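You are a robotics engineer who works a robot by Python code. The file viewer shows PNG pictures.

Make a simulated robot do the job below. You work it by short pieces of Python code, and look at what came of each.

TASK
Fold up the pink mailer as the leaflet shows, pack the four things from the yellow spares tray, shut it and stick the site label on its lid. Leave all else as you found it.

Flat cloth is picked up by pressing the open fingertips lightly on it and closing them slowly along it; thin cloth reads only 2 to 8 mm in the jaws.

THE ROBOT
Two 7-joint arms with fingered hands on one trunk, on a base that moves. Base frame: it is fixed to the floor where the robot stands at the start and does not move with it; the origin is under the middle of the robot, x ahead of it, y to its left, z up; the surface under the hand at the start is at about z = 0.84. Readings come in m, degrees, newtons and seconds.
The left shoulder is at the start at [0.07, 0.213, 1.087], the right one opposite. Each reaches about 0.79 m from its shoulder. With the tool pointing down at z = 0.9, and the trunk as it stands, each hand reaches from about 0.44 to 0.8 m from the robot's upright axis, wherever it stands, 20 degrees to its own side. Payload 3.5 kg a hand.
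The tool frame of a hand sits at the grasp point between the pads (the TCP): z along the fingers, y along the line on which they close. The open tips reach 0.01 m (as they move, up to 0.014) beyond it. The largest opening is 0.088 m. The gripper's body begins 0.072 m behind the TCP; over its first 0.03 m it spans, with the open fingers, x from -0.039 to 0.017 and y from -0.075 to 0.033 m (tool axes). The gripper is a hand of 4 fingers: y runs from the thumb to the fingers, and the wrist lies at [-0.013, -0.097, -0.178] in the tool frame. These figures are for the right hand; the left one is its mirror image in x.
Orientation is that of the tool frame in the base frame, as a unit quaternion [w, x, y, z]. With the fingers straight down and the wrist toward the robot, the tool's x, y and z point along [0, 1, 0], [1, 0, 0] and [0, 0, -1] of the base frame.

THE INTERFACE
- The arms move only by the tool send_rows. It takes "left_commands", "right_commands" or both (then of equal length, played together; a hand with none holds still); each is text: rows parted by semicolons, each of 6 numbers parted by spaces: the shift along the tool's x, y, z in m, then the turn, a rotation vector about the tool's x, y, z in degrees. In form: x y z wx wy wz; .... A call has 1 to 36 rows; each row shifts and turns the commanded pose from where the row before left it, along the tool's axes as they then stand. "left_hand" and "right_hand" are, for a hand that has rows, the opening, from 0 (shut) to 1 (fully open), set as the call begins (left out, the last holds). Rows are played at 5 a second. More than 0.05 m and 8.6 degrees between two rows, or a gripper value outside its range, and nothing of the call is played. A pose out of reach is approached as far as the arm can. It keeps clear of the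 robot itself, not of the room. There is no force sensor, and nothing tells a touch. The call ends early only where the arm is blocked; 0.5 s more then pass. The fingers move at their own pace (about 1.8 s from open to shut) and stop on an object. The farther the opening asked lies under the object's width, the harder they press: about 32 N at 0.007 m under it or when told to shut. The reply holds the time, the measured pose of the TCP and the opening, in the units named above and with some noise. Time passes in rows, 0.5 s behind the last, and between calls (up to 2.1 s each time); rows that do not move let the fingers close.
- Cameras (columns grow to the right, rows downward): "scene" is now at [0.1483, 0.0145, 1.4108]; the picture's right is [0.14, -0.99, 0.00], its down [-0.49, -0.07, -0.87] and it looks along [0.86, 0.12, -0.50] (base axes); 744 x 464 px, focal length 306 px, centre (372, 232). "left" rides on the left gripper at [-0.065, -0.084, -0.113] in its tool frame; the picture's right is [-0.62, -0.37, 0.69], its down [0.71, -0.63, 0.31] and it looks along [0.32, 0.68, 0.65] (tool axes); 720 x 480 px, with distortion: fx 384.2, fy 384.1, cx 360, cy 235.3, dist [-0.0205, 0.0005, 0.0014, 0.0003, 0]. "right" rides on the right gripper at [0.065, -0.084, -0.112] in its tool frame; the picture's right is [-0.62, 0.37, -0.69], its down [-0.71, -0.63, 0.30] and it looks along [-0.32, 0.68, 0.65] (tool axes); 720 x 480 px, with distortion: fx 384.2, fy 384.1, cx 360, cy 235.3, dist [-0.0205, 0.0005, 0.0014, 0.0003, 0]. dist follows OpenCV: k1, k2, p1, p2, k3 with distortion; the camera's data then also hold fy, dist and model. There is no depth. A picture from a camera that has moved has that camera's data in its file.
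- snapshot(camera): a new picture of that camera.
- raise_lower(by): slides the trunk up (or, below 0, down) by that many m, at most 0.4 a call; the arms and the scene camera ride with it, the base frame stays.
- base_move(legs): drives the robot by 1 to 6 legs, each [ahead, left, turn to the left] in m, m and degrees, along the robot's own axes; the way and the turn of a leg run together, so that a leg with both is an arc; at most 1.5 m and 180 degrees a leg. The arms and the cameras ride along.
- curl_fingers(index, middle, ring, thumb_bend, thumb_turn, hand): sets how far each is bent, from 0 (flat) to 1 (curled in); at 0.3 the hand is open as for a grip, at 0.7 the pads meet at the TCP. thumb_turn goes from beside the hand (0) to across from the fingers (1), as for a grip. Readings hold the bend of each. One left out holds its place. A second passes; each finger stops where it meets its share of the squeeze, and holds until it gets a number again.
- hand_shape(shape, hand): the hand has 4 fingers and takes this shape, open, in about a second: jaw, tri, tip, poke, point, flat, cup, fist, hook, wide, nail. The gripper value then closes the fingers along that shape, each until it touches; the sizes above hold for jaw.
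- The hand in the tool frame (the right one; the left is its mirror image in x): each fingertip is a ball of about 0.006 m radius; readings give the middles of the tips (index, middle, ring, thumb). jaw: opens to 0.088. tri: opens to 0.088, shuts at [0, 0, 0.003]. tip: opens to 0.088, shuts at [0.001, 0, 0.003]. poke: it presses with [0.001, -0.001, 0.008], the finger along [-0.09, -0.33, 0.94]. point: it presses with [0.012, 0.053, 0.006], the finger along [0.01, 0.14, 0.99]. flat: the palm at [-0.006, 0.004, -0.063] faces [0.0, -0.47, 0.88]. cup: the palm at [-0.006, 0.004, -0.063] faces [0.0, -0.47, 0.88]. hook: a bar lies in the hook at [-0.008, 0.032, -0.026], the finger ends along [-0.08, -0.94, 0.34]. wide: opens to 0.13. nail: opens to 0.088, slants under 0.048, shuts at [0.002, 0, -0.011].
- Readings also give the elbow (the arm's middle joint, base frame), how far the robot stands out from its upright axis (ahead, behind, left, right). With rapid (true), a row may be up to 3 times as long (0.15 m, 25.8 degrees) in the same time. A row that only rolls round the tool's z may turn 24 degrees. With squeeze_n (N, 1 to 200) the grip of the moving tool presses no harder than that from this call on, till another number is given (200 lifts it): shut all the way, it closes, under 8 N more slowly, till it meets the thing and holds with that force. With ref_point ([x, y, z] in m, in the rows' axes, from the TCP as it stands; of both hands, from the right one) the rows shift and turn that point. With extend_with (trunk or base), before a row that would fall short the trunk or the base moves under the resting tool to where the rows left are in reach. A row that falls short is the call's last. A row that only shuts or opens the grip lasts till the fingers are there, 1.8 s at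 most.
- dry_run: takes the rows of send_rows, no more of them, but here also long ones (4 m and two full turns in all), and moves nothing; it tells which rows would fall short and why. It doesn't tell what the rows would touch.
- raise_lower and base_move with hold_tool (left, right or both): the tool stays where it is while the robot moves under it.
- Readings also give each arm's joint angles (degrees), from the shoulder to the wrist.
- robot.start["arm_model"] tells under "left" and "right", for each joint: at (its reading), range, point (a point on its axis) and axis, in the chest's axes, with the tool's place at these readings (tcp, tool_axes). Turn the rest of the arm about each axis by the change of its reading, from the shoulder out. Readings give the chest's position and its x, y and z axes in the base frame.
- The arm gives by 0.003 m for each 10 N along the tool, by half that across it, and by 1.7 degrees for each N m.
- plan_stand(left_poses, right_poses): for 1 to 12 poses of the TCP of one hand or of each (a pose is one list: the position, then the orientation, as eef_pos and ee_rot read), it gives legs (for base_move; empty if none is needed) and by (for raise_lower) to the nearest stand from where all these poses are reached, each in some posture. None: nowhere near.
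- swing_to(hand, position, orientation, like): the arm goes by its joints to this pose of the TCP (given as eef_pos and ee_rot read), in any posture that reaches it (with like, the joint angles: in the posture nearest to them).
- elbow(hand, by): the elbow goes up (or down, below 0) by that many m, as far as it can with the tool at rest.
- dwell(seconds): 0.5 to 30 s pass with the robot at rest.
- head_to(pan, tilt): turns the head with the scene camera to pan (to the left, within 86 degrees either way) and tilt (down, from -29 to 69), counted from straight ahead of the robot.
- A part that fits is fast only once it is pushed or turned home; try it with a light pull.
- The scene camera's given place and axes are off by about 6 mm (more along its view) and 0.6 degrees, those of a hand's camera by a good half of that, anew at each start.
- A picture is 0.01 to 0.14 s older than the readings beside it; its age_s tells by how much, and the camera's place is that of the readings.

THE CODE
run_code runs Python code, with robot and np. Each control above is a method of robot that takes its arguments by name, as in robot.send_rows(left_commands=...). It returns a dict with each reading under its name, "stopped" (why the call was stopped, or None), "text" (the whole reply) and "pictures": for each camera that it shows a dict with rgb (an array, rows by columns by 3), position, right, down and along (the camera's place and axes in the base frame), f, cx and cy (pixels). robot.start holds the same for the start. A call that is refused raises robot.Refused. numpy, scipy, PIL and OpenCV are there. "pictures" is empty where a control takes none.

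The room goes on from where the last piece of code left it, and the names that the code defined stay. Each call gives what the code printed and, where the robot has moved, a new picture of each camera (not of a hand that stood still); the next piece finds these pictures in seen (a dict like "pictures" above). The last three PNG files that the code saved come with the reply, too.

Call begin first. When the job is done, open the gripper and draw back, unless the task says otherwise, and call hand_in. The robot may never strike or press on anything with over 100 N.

Request:
begin()

```text
The code runs in /workdir/runs/start0.
time_s: 0.0
left_eef_pos: [0.4251, 0.3443, 1.0781]
left_ee_rot: [0.0, 0.707, 0.707, -0.001]
left_opening: 0.0876
left_shape: jaw
left_bend: [0.3, 0.3, 0.3, 0.3, 0.97]
left_fingertips: [[-0.0044, 0.0485, 0.0024], [0.0088, 0.0497, 0.0026], [0.0226, 0.0504, 0.0003], [0.0002, -0.0502, 0.0009]]
left_joint angles: [167.7, -12.2, -52.1, 119.8, -47.5, -22.0, -12.5]
left_elbow: [0.1505, 0.1727, 1.3704]
right_eef_pos: [0.5596, -0.047, 1.0982]
right_ee_rot: [-0.001, 0.707, 0.707, -0.001]
right_opening: 0.0879
right_shape: jaw
right_bend: [0.3, 0.3, 0.3, 0.3, 0.97]
right_fingertips: [[0.0048, 0.0485, 0.0027], [-0.0088, 0.0503, 0.0025], [-0.0233, 0.0503, 0.0], [0.0007, -0.0499, 0.0008]]
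right_joint angles: [151.8, 2.0, 43.0, 85.0, 45.6, -28.2, -6.1]
right_elbow: [0.2326, -0.2055, 1.3381]
trunk travel left (down, up): [-0.65, 0.19]
robot x, y, heading: [-0.0036, 0.0017, -0.0]
stands out: [0.624, 0.265, 0.4, 0.279]
chest position: [0.003, 0.0011, 1.087]
chest axes: [[1.0, 0.0, -0.0026], [0.0, 1.0, -0.0006], [0.0026, 0.0006, 1.0]]
head pan, tilt: [8.2, 29.7]
at 0 s; pictures: scene, right, left
```

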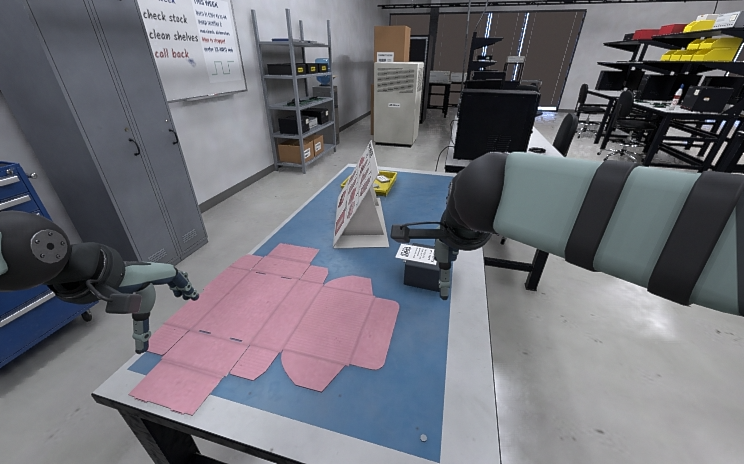

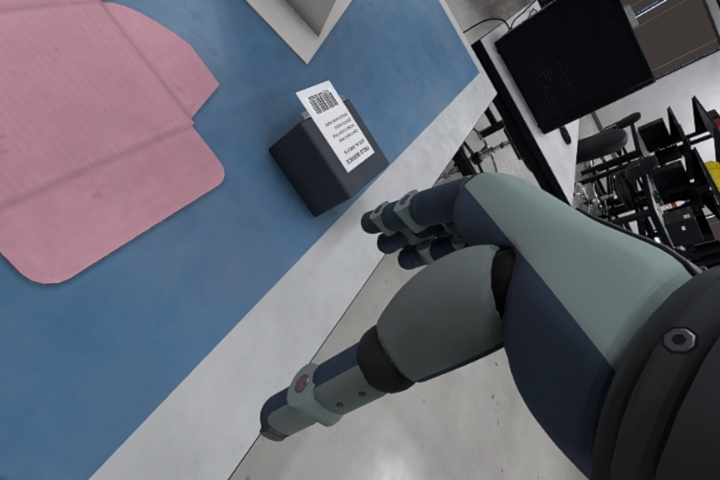

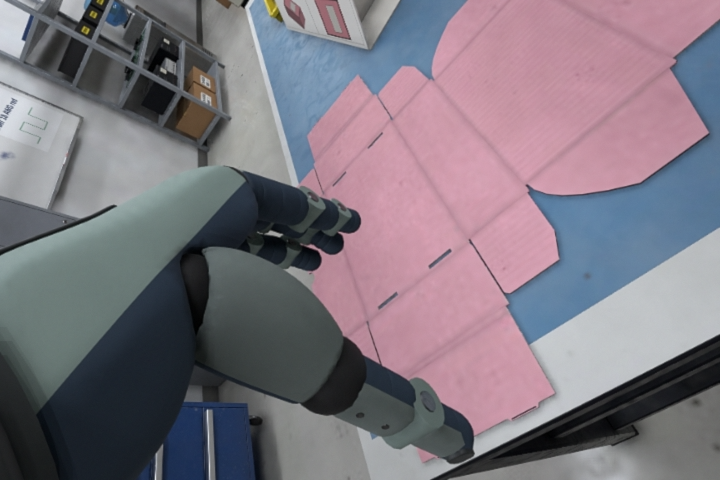

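```python
import numpy as np, cv2
from PIL import Image
s=robot.start
for k,v in s.items():
    if k not in ('pictures','text'): print(k, v)
for k,v in s['pictures'].items():
    print(k,{a:b for a,b in v.items() if a!='rgb'})
im=Image.fromarray(s['pictures']['scene']['rgb']).resize((1488,928),Image.LANCZOS); im.save('a.png')
import os; print(os.listdir('.'))
print([m for m in dir(robot) if not m.startswith('_')])
```

```text
stopped None
time_s 0.0
left_eef_pos [0.4251, 0.3443, 1.0781]
left_ee_rot [0.0, 0.707, 0.707, -0.001]
left_opening 0.0876
left_shape jaw
left_bend [0.3, 0.3, 0.3, 0.3, 0.97]
left_fingertips [[-0.0044, 0.0485, 0.0024], [0.0088, 0.0497, 0.0026], [0.0226, 0.0504, 0.0003], [0.0002, -0.0502, 0.0009]]
left_joint angles [167.7, -12.2, -52.1, 119.8, -47.5, -22.0, -12.5]
left_elbow [0.1505, 0.1727, 1.3704]
right_eef_pos [0.5596, -0.047, 1.0982]
right_ee_rot [-0.001, 0.707, 0.707, -0.001]
right_opening 0.0879
right_shape jaw
right_bend [0.3, 0.3, 0.3, 0.3, 0.97]
right_fingertips [[0.0048, 0.0485, 0.0027], [-0.0088, 0.0503, 0.0025], [-0.0233, 0.0503, 0.0], [0.0007, -0.0499, 0.0008]]
right_joint angles [151.8, 2.0, 43.0, 85.0, 45.6, -28.2, -6.1]
right_elbow [0.2326, -0.2055, 1.3381]
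trunk travel left (down, up) [-0.65, 0.19]
robot x, y, heading [-0.0036, 0.0017, -0.0]
stands out [0.624, 0.265, 0.4, 0.279]
chest position [0.003, 0.0011, 1.087]
chest axes [[1.0, 0.0, -0.0026], [0.0, 1.0, -0.0006], [0.0026, 0.0006, 1.0]]
head pan, tilt [8.2, 29.7]
arm_model {'left': {'at': [167.71, -12.16, -52.11, 119.81, -47.46, -21.98, -12.5], 'range': [[-66.0, 170.0], [-23.0, 147.0], [-147.0, 147.0], [2.0, 144.0], [-84.0, 84.0], [-115.0, 115.0], [-172.0, 172.0]], 'point': [[0.0672, 0.1447, 0.0004], [0.0672, 0.2122, 0.0005], [0.0854, 0.1935, 0.0851], [0.1462, 0.1722, 0.2834], [0.26, 0.3496, 0.2091], [0.3216, 0.3554, 0.1717], [0.3549, 0.3555, 0.1279]], 'axis': [[0.0, -1.0, -0.0006], [-0.9776, -0.0001, 0.2103], [-0.2056, 0.2112, -0.9556], [-0.7443, 0.6002, 0.2928], [0.4943, 0.2003, 0.8459], [0.1724, -0.9764, 0.1304], [-0.6051, -0.0005, 0.7961]], 'slides': [False, False, False, False, False, False, False], 'tcp': [0.4193, 0.3429, -0.0057], 'tool_axes': [[0.0, 1.0, 0.0006], [1.0, 0.0, 0.0042], [0.0042, 0.0006, -1.0]]}, 'right': {'at': [151.75, 2.05, 42.99, 85.04, 45.65, -28.16, -6.14], 'range': [[-66.0, 170.0], [-23.0, 147.0], [-147.0, 147.0], [2.0, 144.0], [-84.0, 84.0], [-115.0, 115.0], [-172.0, 172.0]], 'point': [[0.0672, -0.1461, 0.0002], [0.0672, -0.2136, 0.0002], [0.1088, -0.2168, 0.0782], [0.2251, -0.2046, 0.251], [0.391, -0.0575, 0.2229], [0.4566, -0.0612, 0.1927], [0.4899, -0.0611, 0.1489]], 'axis': [[0.0, -1.0, -0.0006], [0.8821, 0.0003, -0.471], [0.4707, -0.0363, 0.8816], [-0.5892, 0.7308, 0.3447], [-0.4121, 0.0951, -0.9062], [-0.085, -0.9942, -0.0657], [0.6052, 0.0008, -0.7961]], 'slides': [False, False, False, False, False, False, False], 'tcp': [0.5542, -0.0484, 0.0153], 'tool_axes': [[-0.0002, 1.0, 0.0009], [1.0, 0.0002, 0.0043], [0.0043, 0.0009, -1.0]]}}
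scene {'position': array([0.1483, 0.0145, 1.4108]), 'right': array([ 1.423e-01, -9.898e-01,  3.000e-04]), 'down': array([-0.4931, -0.0711, -0.867 ]), 'along': array([ 0.8582,  0.1232, -0.4982]), 'f': 305.9, 'cx': 372.0, 'cy': 232.0, 'age_s': 0.037}
right {'position': array([0.4776, 0.0184, 1.2112]), 'right': array([ 0.3688, -0.6185,  0.6938]), 'down': array([-0.6295, -0.7154, -0.3032]), 'along': array([ 0.6839, -0.3249, -0.6533]), 'f': 384.2, 'cx': 360.0, 'cy': 235.3, 'fy': 384.1, 'dist': array([-0.0205,  0.0005,  0.0014,  0.0003,  0.    ]), 'model': 'radial', 'age_s': 0.04}
left {'position': array([0.3416, 0.2789, 1.1903]), 'right': array([-0.3693, -0.6189, -0.6933]), 'down': array([-0.6301,  0.7151, -0.3028]), 'along': array([ 0.6831,  0.325 , -0.654 ]), 'f': 384.2, 'cx': 360.0, 'cy': 235.3, 'fy': 384.1, 'dist': array([-0.0205,  0.0005,  0.0014,  0.0003,  0.    ]), 'model': 'radial', 'age_s': 0.027}
['now.json', '.link', '.new', 'a.png', '.mark', '.shown', 'printed.txt', 'pics']
['Refused', 'start']
at 0 s; pictures: a.png
```

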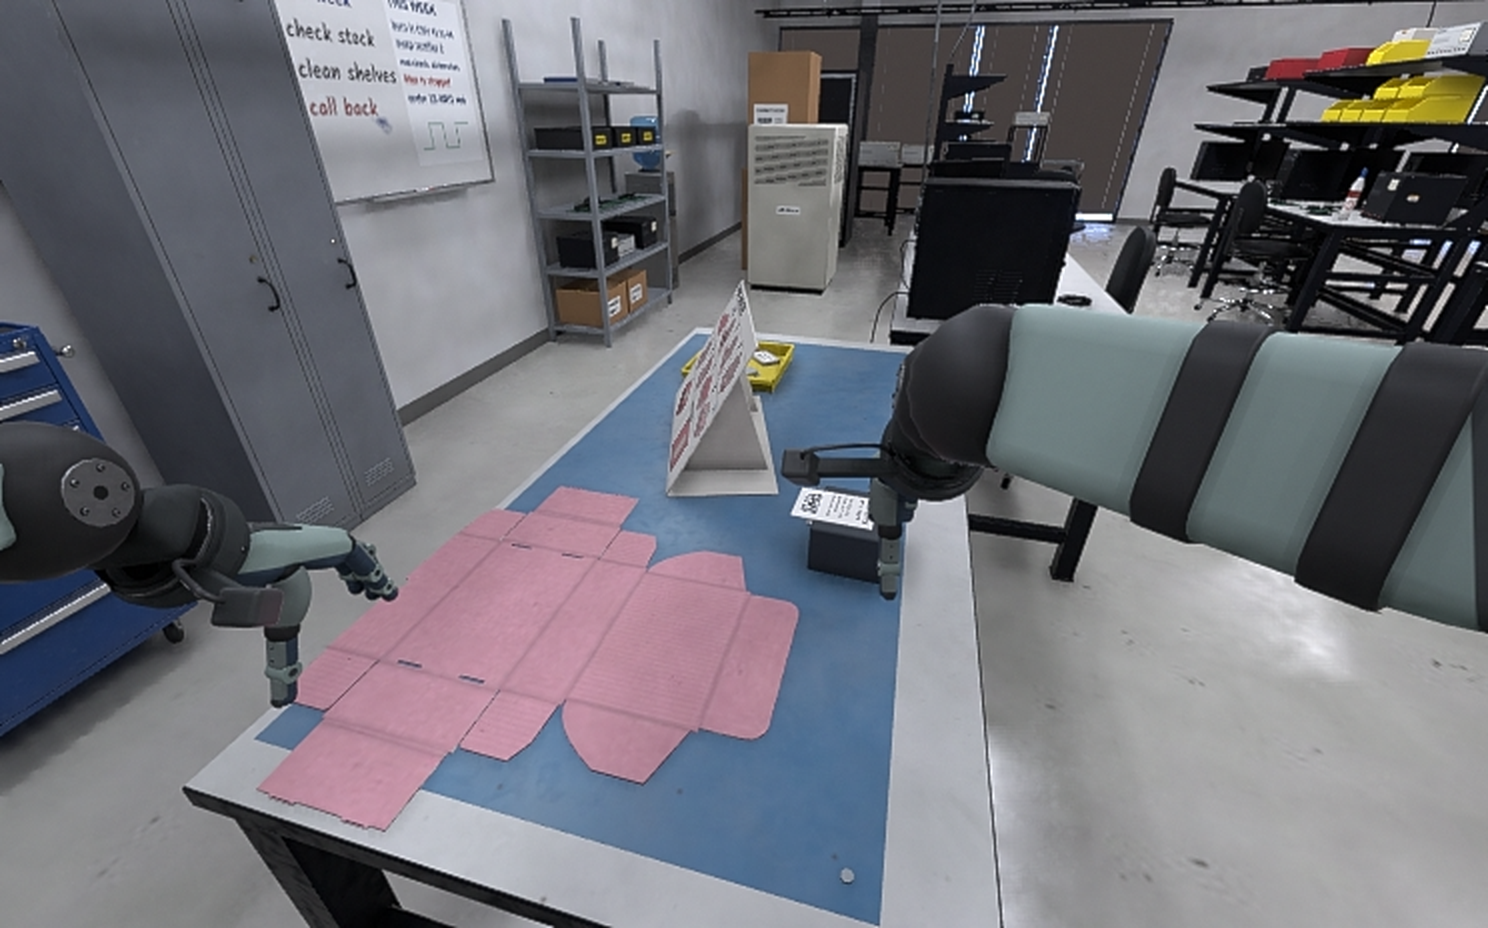

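```python
from scipy.spatial.transform import Rotation as Rot
from PIL import ImageDraw
np.set_printoptions(precision=4,suppress=True,linewidth=160)
def K_of(c): return np.array([[c['f'],0,c['cx']],[0,c.get('fy',c['f']),c['cy']],[0,0,1.]])
def R_of(c): return np.array([c['right'],c['down'],c['along']])
def proj(c,P):
    P=np.atleast_2d(np.array(P,float)); q=(P-c['position'])@R_of(c).T
    x=q[:,0]/q[:,2]; y=q[:,1]/q[:,2]
    if 'dist' in c and c['dist'] is not None:
        k1,k2,p1,p2,k3=c['dist']; r2=x*x+y*y; r2c=np.minimum(r2,4); f=1+k1*r2c+k2*r2c**2+k3*r2c**3
        x,y=x*f+2*p1*x*y+p2*(r2+2*x*x), y*f+p1*(r2+2*y*y)+2*p2*x*y
    u=np.stack([c['f']*x+c['cx'],c.get('fy',c['f'])*y+c['cy']],1)
    u[q[:,2]<=0.01]=-9999
    return u
def ray(c,u,v):
    if 'dist' in c and c['dist'] is not None:
        p=cv2.undistortPoints(np.array([[[u,v]]],float),K_of(c),np.array(c['dist'],float))[0,0]
    else: p=[(u-c['cx'])/c['f'],(v-c['cy'])/c['f']]
    d=p[0]*c['right']+p[1]*c['down']+c['along']; return d/np.linalg.norm(d)
def onz(c,u,v,z):
    d=ray(c,u,v); return c['position']+d*(z-c['position'][2])/d[2]
def tri(obs):
    A=np.zeros((3,3));b=np.zeros(3)
    for c,u,v in obs:
        d=ray(c,u,v);M=np.eye(3)-np.outer(d,d);A+=M;b+=M@c['position']
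    p=np.linalg.solve(A,b)
    return p,[float(np.linalg.norm(np.cross(p-c['position'],ray(c,u,v)))) for c,u,v in obs]
def topdown(c,x0,x1,y0,y1,z,res=0.001,grid=0.05):
    # picture: up = +x, left=+y
    xs=np.arange(x1,x0,-res); ys=np.arange(y1,y0,-res)
    X,Y=np.meshgrid(xs,ys,indexing='ij')
    u=proj(c,np.stack([X.ravel(),Y.ravel(),np.full(X.size,z)],1)).astype(np.float32)
    im=cv2.remap(c['rgb'],u[:,0].reshape(X.shape),u[:,1].reshape(X.shape),cv2.INTER_CUBIC)
    im=Image.fromarray(im); d=ImageDraw.Draw(im,'RGBA')
    if grid:
        for x in np.arange(np.ceil(x0/grid)*grid,x1,grid):
            r=(x1-x)/res; d.line([(0,r),(im.width,r)],fill=(255,255,0,70)); d.text((2,r),'%.2f'%x,fill=(255,255,0,255))
        for y in np.arange(np.ceil(y0/grid)*grid,y1,grid):
            r=(y1-y)/res; d.line([(r,0),(r,im.height)],fill=(255,255,0,70)); d.text((r,2),'%.2f'%y,fill=(255,255,0,255))
    return im
S0=robot.start['pictures']
topdown(S0['scene'],0.2,1.3,-0.3,0.75,0.84).save('a.png')
topdown(S0['left'],0.2,1.3,-0.3,0.75,0.84).save('b.png')
topdown(S0['right'],0.2,1.3,-0.3,0.75,0.84).save('c.png')
```

```text
at 0 s; pictures: a.png, b.png, c.png
```

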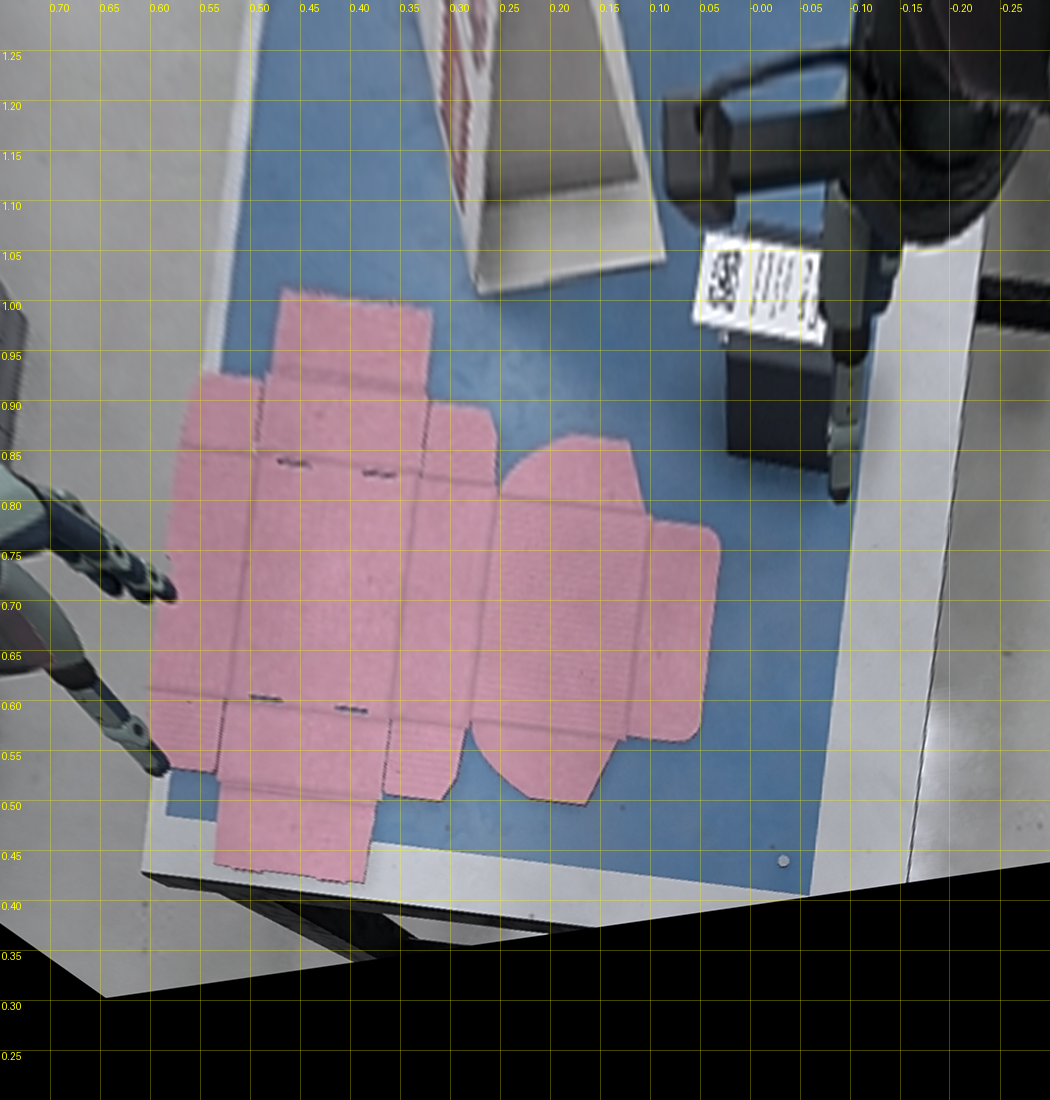

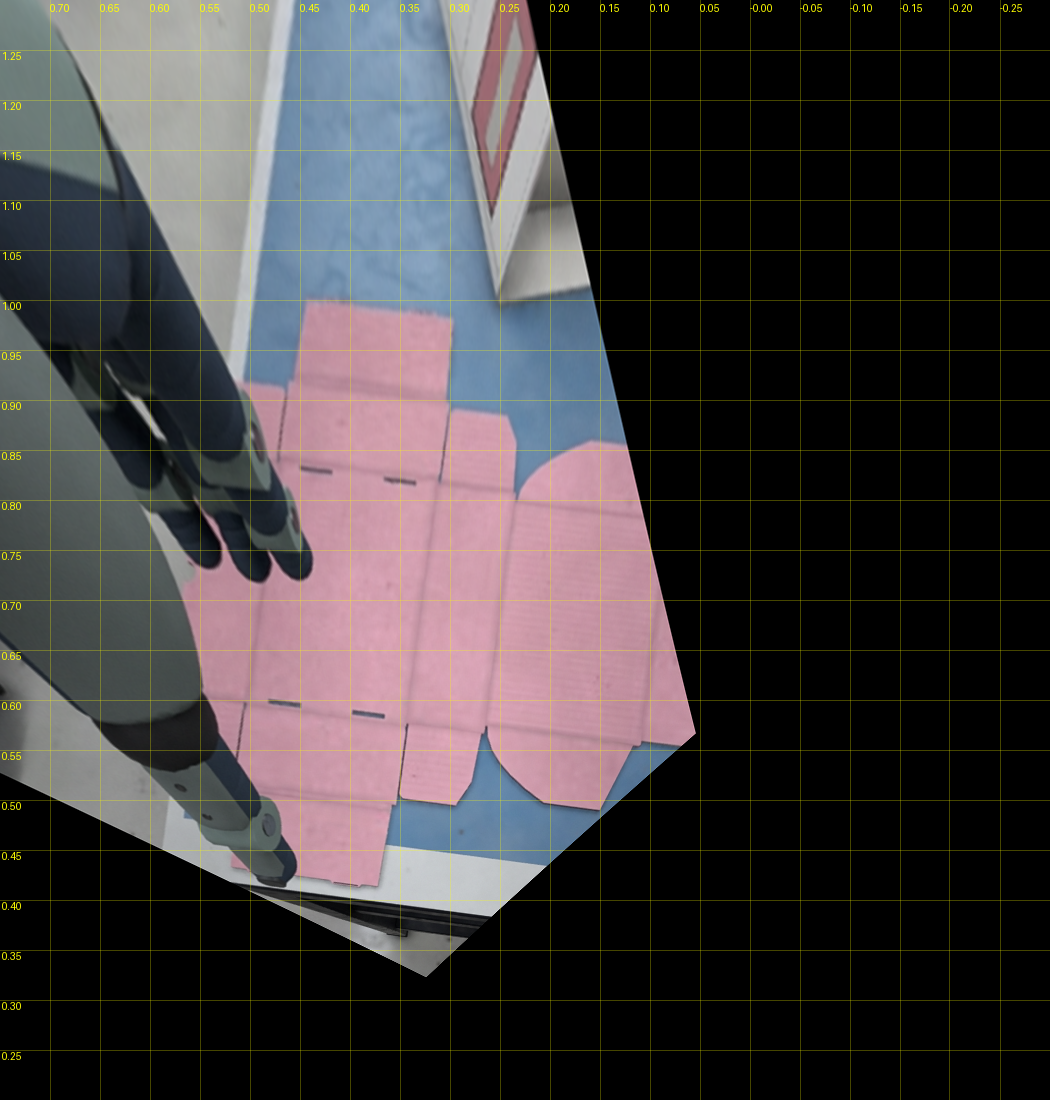

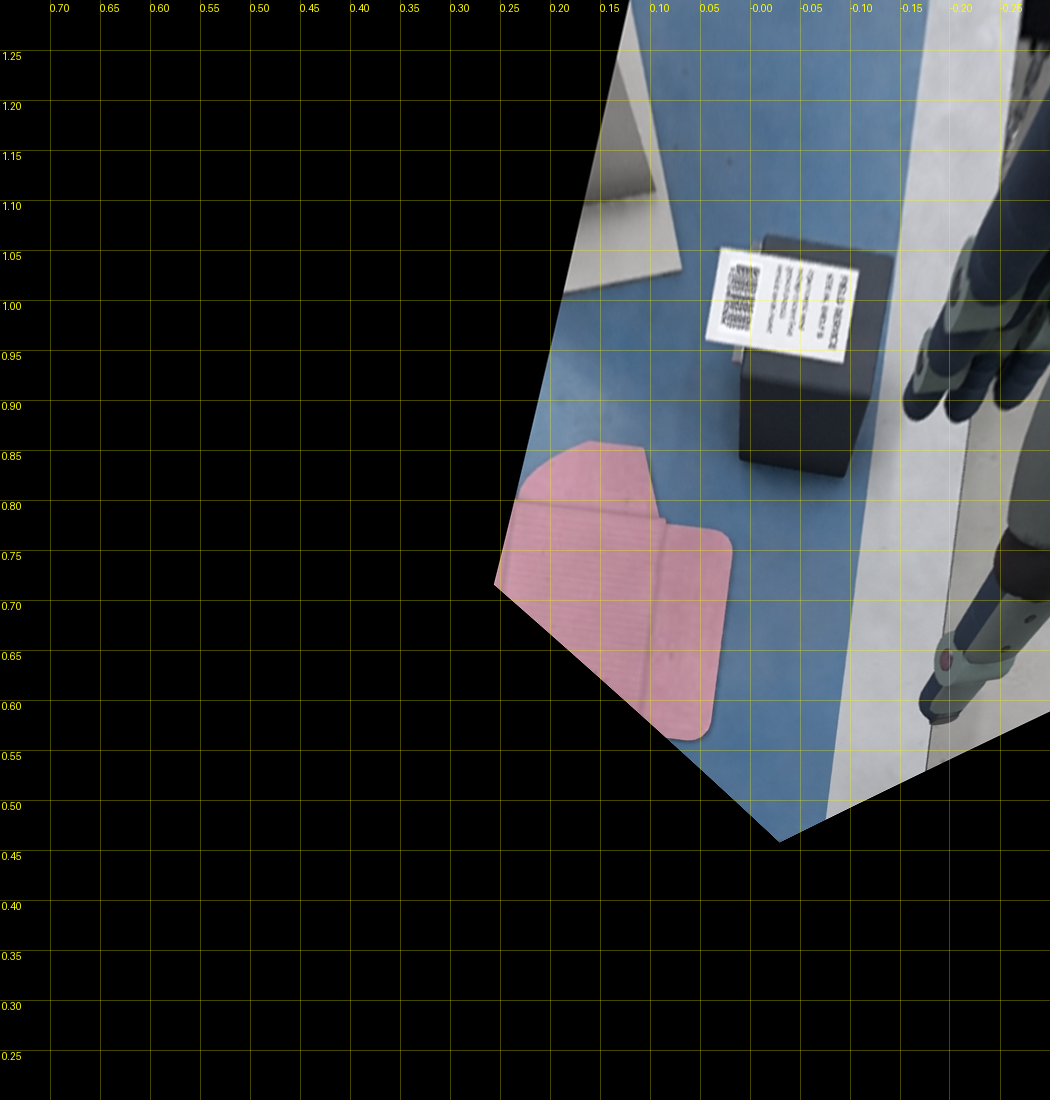

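```python
r=robot.head_to(pan=50,tilt=35); Image.fromarray(r['pictures']['scene']['rgb']).save('a.png'); cA=r['pictures']['scene']
r=robot.head_to(pan=85,tilt=40); Image.fromarray(r['pictures']['scene']['rgb']).save('b.png'); cB=r['pictures']['scene']
print(r['text'])
topdown(cA,-1,3,-0.5,2.8,0.0,res=0.004,grid=0.25).save('c.png')
```

```text
Traceback (most recent call last):
  File "code3", line 1, in <module>
    r=robot.head_to(pan=50,tilt=35); Image.fromarray(r['pictures']['scene']['rgb']).save('a.png'); cA=r['pictures']['scene']
                                                     ~~~~~~~~~~~~~^^^^^^^^^
KeyError: 'scene'
at 1 s; pictures: scene
```

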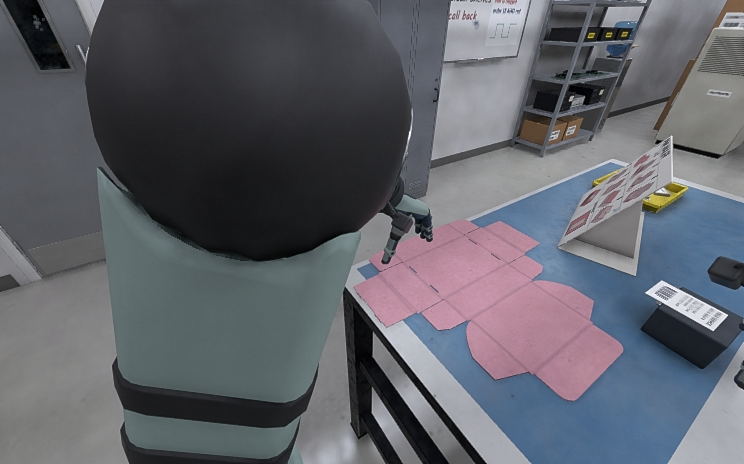

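```python
def snap(cam):
    r=robot.snapshot(camera=cam); return r['pictures'][cam]
def save(c,name,scale=1,crop=None):
    im=Image.fromarray(c['rgb'])
    if crop: im=im.crop(crop)
    if scale!=1: im=im.resize((int(im.width*scale),int(im.height*scale)),Image.LANCZOS)
    im.save(name)
r=robot.head_to(pan=85,tilt=35); print(r['text']); cB=snap('scene'); save(cB,'b.png')
topdown(S0['scene'],-1,3,-0.5,2.8,0.0,res=0.004,grid=0.25).save('a.png')
topdown(cB,-1,3,-0.5,2.8,0.0,res=0.004,grid=0.25).save('c.png')
```

```text
time_s: 2.9
left_eef_pos: [0.4255, 0.344, 1.0783]
left_ee_rot: [0.001, 0.707, 0.707, -0.002]
left_opening: 0.0876
left_shape: jaw
left_bend: [0.3, 0.3, 0.3, 0.3, 0.97]
left_fingertips: [[-0.0044, 0.0485, 0.0024], [0.0088, 0.0497, 0.0026], [0.0226, 0.0504, 0.0003], [0.0002, -0.0502, 0.0009]]
left_joint angles: [167.7, -12.2, -52.0, 119.7, -47.5, -22.1, -12.3]
left_elbow: [0.1505, 0.1727, 1.3704]
right_eef_pos: [0.5594, -0.0469, 1.0983]
right_ee_rot: [0.0, 0.707, 0.707, -0.001]
right_opening: 0.0879
right_shape: jaw
right_bend: [0.3, 0.3, 0.3, 0.3, 0.97]
right_fingertips: [[0.0048, 0.0485, 0.0027], [-0.0088, 0.0503, 0.0025], [-0.0233, 0.0503, 0.0], [0.0007, -0.0499, 0.0008]]
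right_joint angles: [151.8, 2.0, 43.0, 85.0, 45.7, -28.3, -6.2]
right_elbow: [0.2284, -0.206, 1.3371]
trunk travel left (down, up): [-0.65, 0.19]
robot x, y, heading: [-0.0036, 0.0017, -0.0]
stands out: [0.624, 0.265, 0.399, 0.279]
chest position: [0.003, 0.0012, 1.087]
chest axes: [[1.0, 0.0, -0.0026], [0.0, 1.0, -0.0007], [0.0026, 0.0007, 1.0]]
head pan, tilt: [85.0, 35.1]
at 3 s; pictures: scene, b.png, a.png, c.png
```

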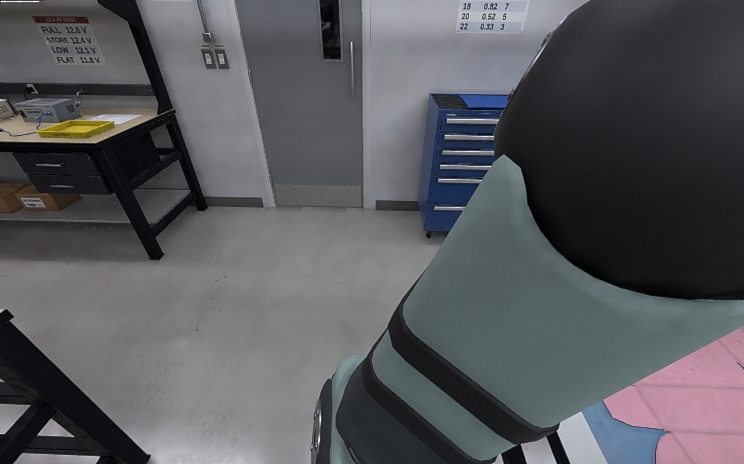

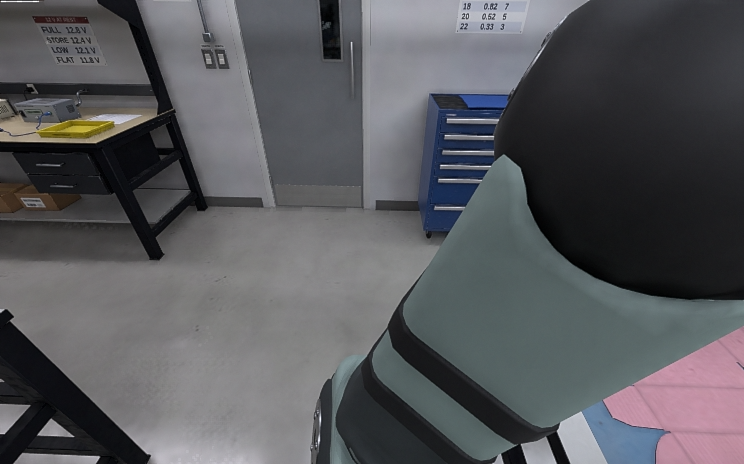

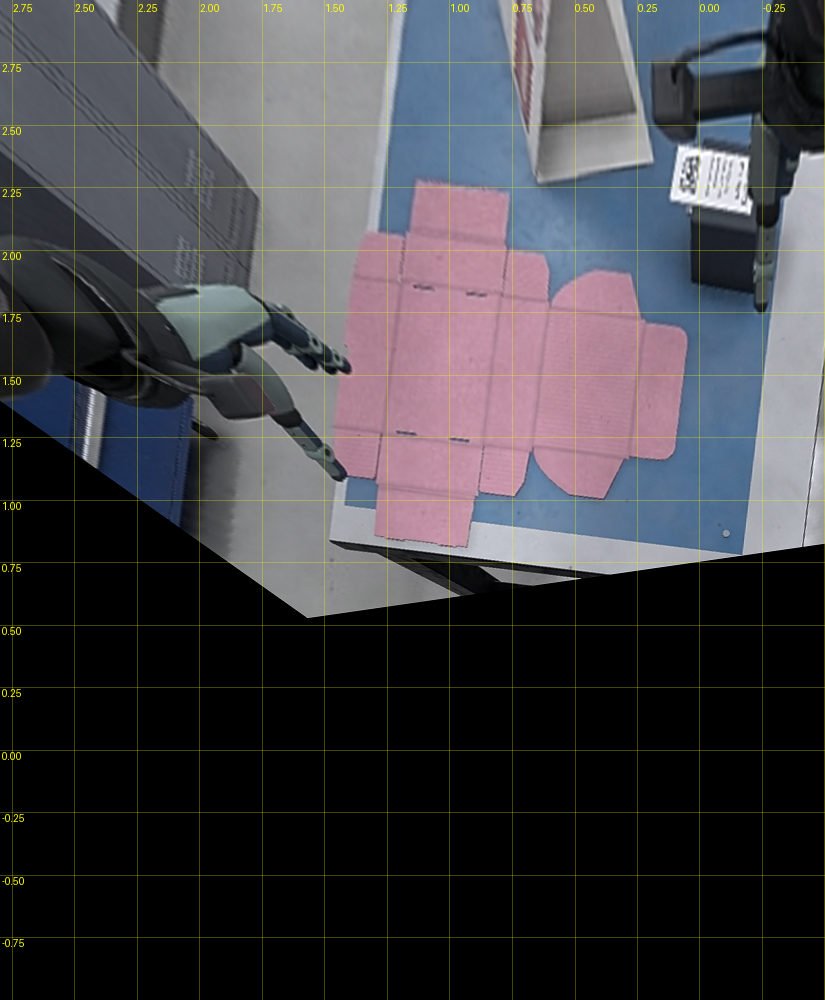

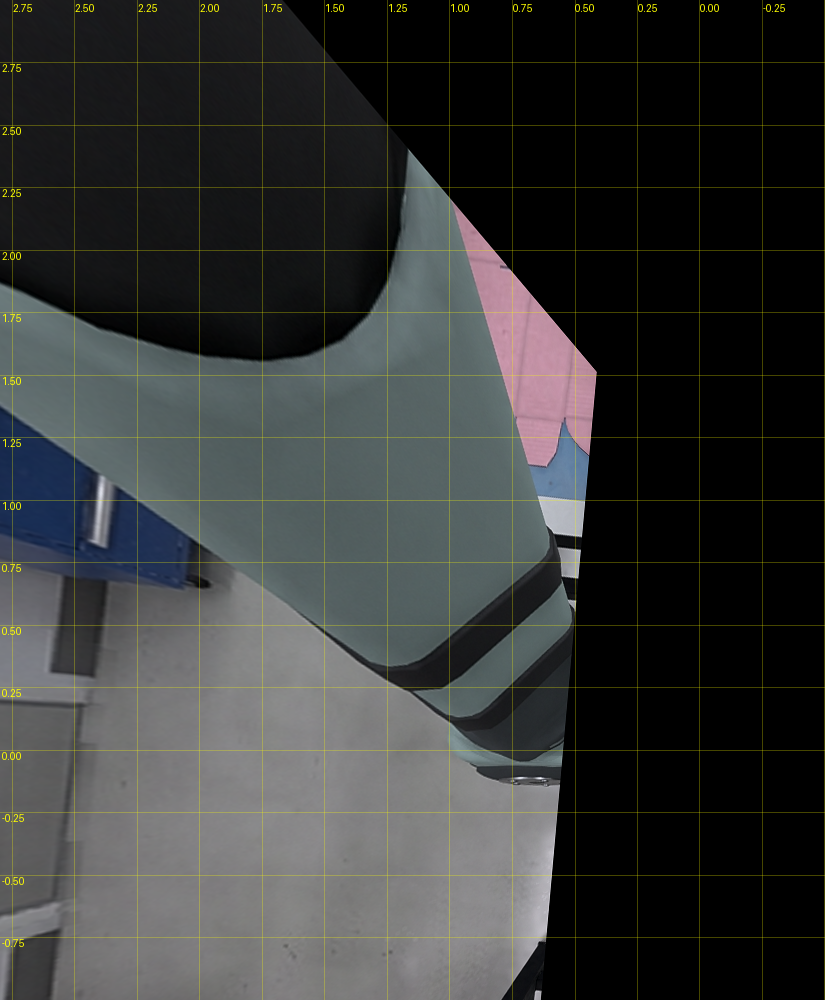

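```python
robot.head_to(pan=0,tilt=35)
r=robot.base_move(legs=[[0,1.2,0]]); print(r['stopped'], r['robot x, y, heading'])
c=snap('scene'); save(c,'a.png')
```

```text
None [-0.01, 1.2123, 0.6]
at 12 s; pictures: scene, right, left, a.png
```

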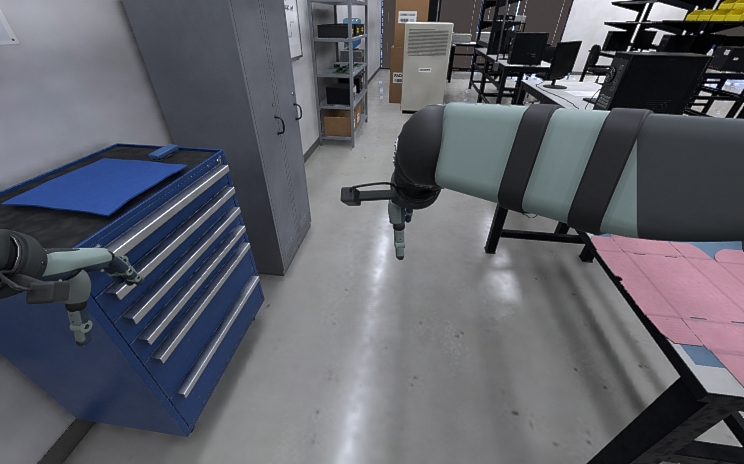

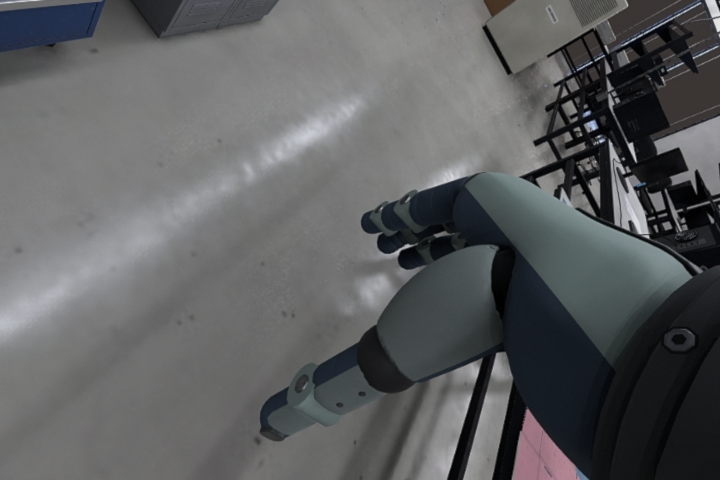

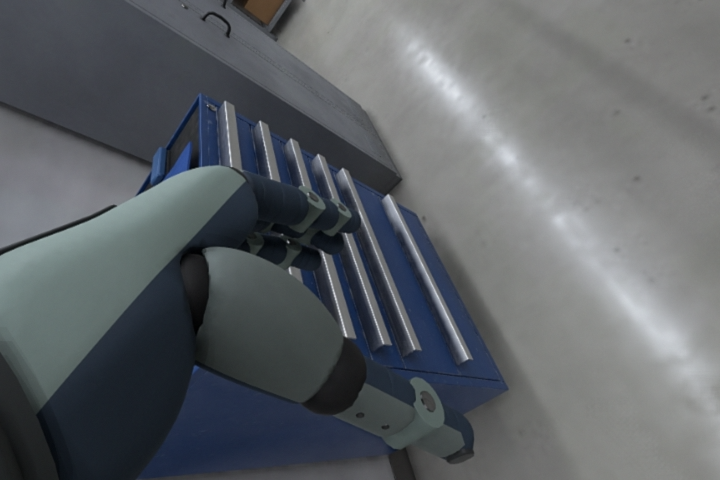

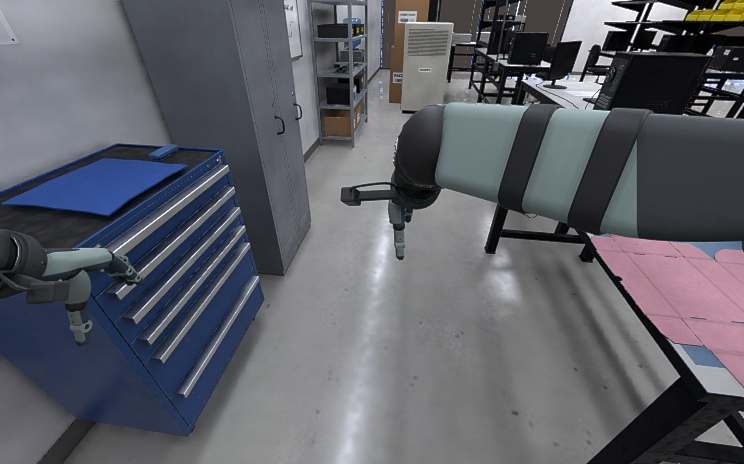

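```python
def base_to(x,y,h,r=None,**kw):
    global ST
    bx,by,bh=ST['robot x, y, heading']
    a=np.radians(bh); d=np.array([x-bx,y-by])
    fw=d@[np.cos(a),np.sin(a)]; lf=d@[-np.sin(a),np.cos(a)]
    dh=(h-bh+180)%360-180
    legs=[]
    if np.hypot(fw,lf)>0.002: legs.append([float(fw),float(lf),0])
    if abs(dh)>0.3: legs.append([0,0,float(dh)])
    if not legs: return ST
    ST=robot.base_move(legs=legs,**kw); print('base',ST['stopped'],ST['robot x, y, heading']); return ST
ST=r
ST=robot.base_move(legs=[[0,0,-98.4]]); print(ST['stopped'],ST['robot x, y, heading'])
base_to(1.25,1.10,-97.8)
robot.head_to(pan=0,tilt=30)
c=snap('scene'); save(c,'a.png',2)
```

```text
None [-0.0087, 1.2102, -97.3]
base None [1.2568, 1.1016, -97.7]
at 24 s; pictures: scene, right, left, a.png
```

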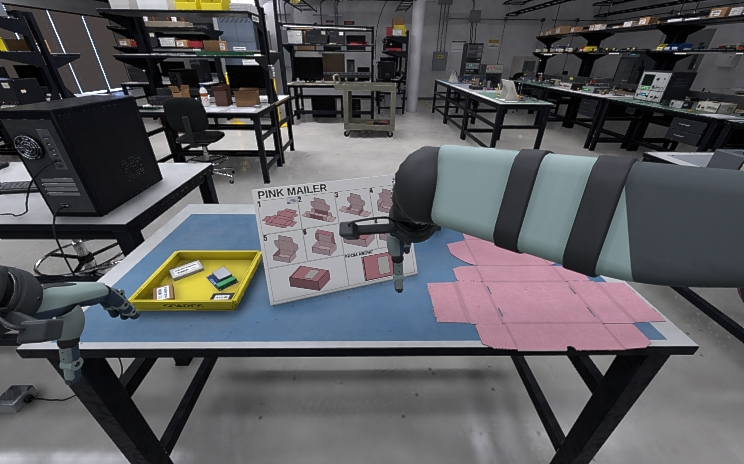

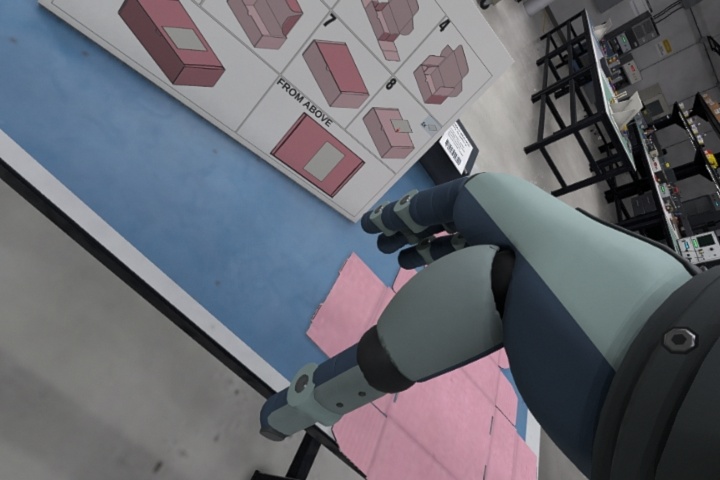

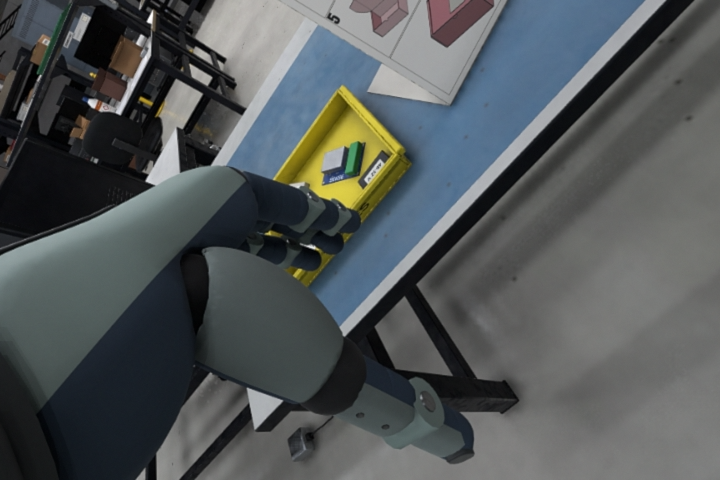

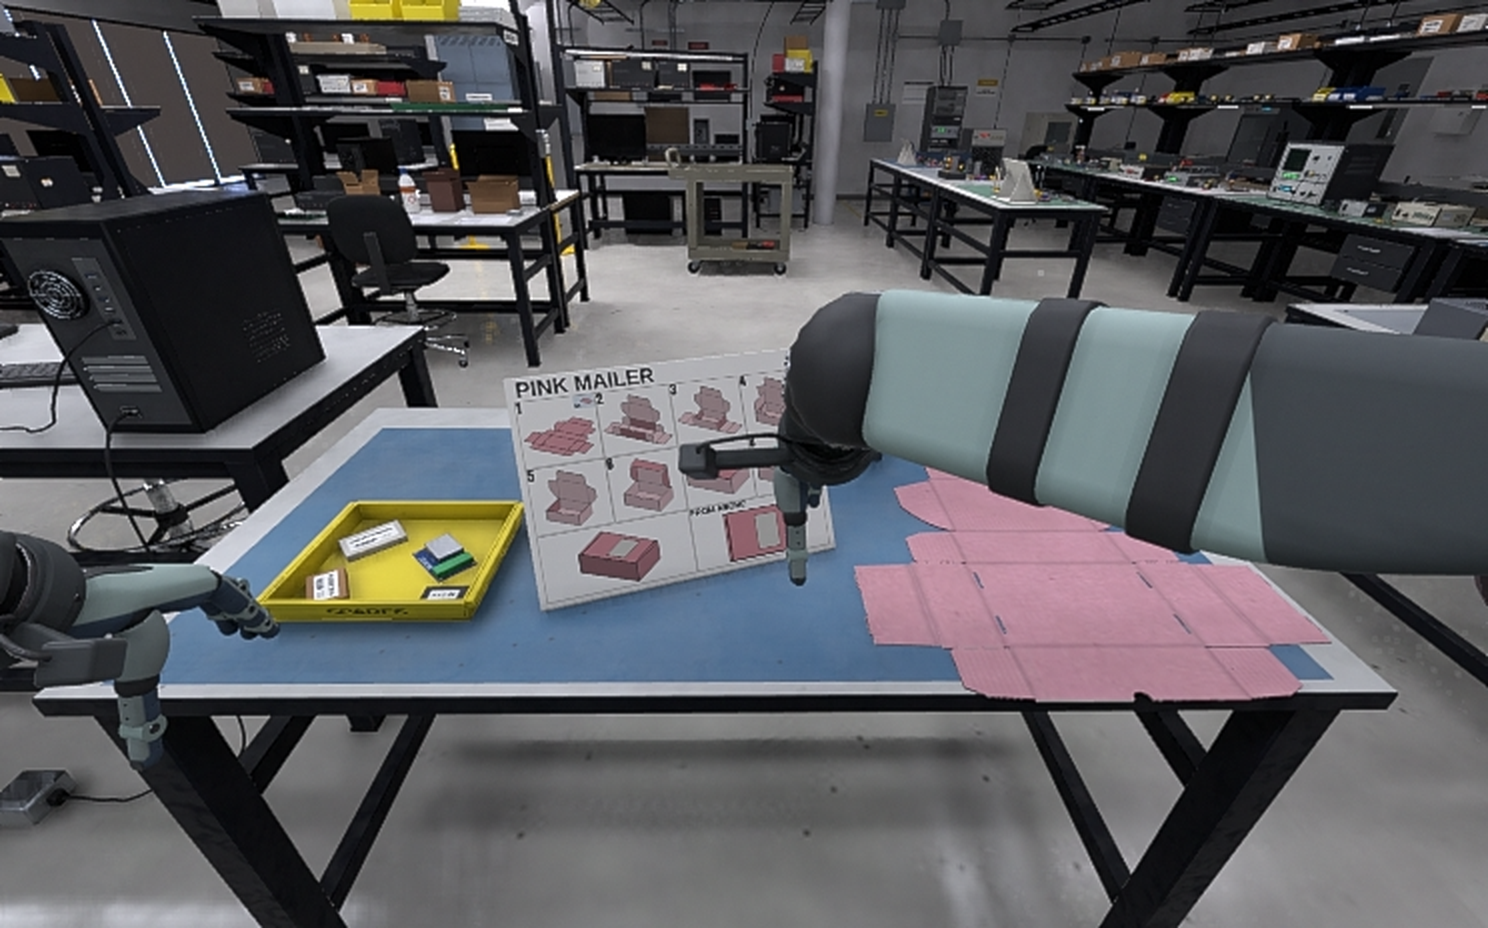

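```python
H0=-97.7; O=np.array([0.72,0.55,0.0])
RW=Rot.from_euler('z',H0,degrees=True).as_matrix()   # W -> base
def toW(p): return RW.T@(np.array(p,float)-O)
def toB(p): return RW@np.array(p,float)+O
def q2R(q): return Rot.from_quat([q[1],q[2],q[3],q[0]]).as_matrix()
def R2q(R): x,y,z,w=Rot.from_matrix(R).as_quat(); return [float(w),float(x),float(y),float(z)]
def camW(c):
    c=dict(c); c['position']=toW(c['position'])
    for k in('right','down','along'): c[k]=RW.T@np.array(c[k])
    return c
def snap(cam):
    global ST
    r=robot.snapshot(camera=cam); return camW(r['pictures'][cam])
def pose(h,r=None):
    r=r or ST; return toW(r[h+'_eef_pos']), RW.T@q2R(r[h+'_ee_rot'])
def baseW():
    x,y,h=ST['robot x, y, heading']; p=toW([x,y,0]); return np.array([p[0],p[1],(h-H0+180)%360-180])
def goW(X,Y,h=0,**kw):
    p=toB([X,Y,0]); base_to(p[0],p[1],H0+h,**kw); print('baseW',baseW())
def rot(ax,deg):
    if isinstance(ax,str): return Rot.from_euler(ax,deg,degrees=True).as_matrix()
    ax=np.array(ax,float); return Rot.from_rotvec(ax/np.linalg.norm(ax)*np.radians(deg)).as_matrix()
RD=np.array([[0,1,0],[1,0,0],[0,0,-1.]])   # fingers down, wrist toward robot
def info():
    print('t',ST['time_s'],'base',baseW(),'chest z',ST['chest position'][2],'stopped',ST['stopped'])
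    for h in('left','right'):
        p,R=pose(h); print(h,p,'x',R[:,0].round(2),'y',R[:,1].round(2),'z',R[:,2].round(2),'open',ST[h+'_opening'],ST[h+'_shape'],'J',ST[h+'_joint angles'],'elb',toW(ST[h+'_elbow']).round(2))
ST=robot.dwell(seconds=0.5); info()
c=snap('scene'); cS=c
topdown(c,-0.1,0.9,-0.4,1.4,0.84,res=0.0012).save('a.png')
for uv in [(271,304),(417,274)]: print(onz(c,*uv,0.84))
```

```text
t 24.8 base [-0.6186  0.4581  0.    ] chest z 1.0868 stopped None
left [-0.1947  0.8029  1.0781] x [-0.  1. -0.] y [ 1.  0. -0.] z [-0. -0. -1.] open 0.0876 jaw J [167.7, -12.2, -52.0, 119.7, -47.5, -22.1, -12.3] elb [-0.47  0.63  1.37]
right [-0.0592  0.4121  1.0995] x [-0.  1. -0.] y [ 1.  0. -0.] z [-0. -0. -1.] open 0.0879 jaw J [151.8, 2.0, 43.0, 85.0, 45.7, -28.3, -6.2] elb [-0.39  0.25  1.34]
[0.1315 0.7262 0.84  ]
[0.2594 0.325  0.84  ]
at 25 s; pictures: scene, a.png
```

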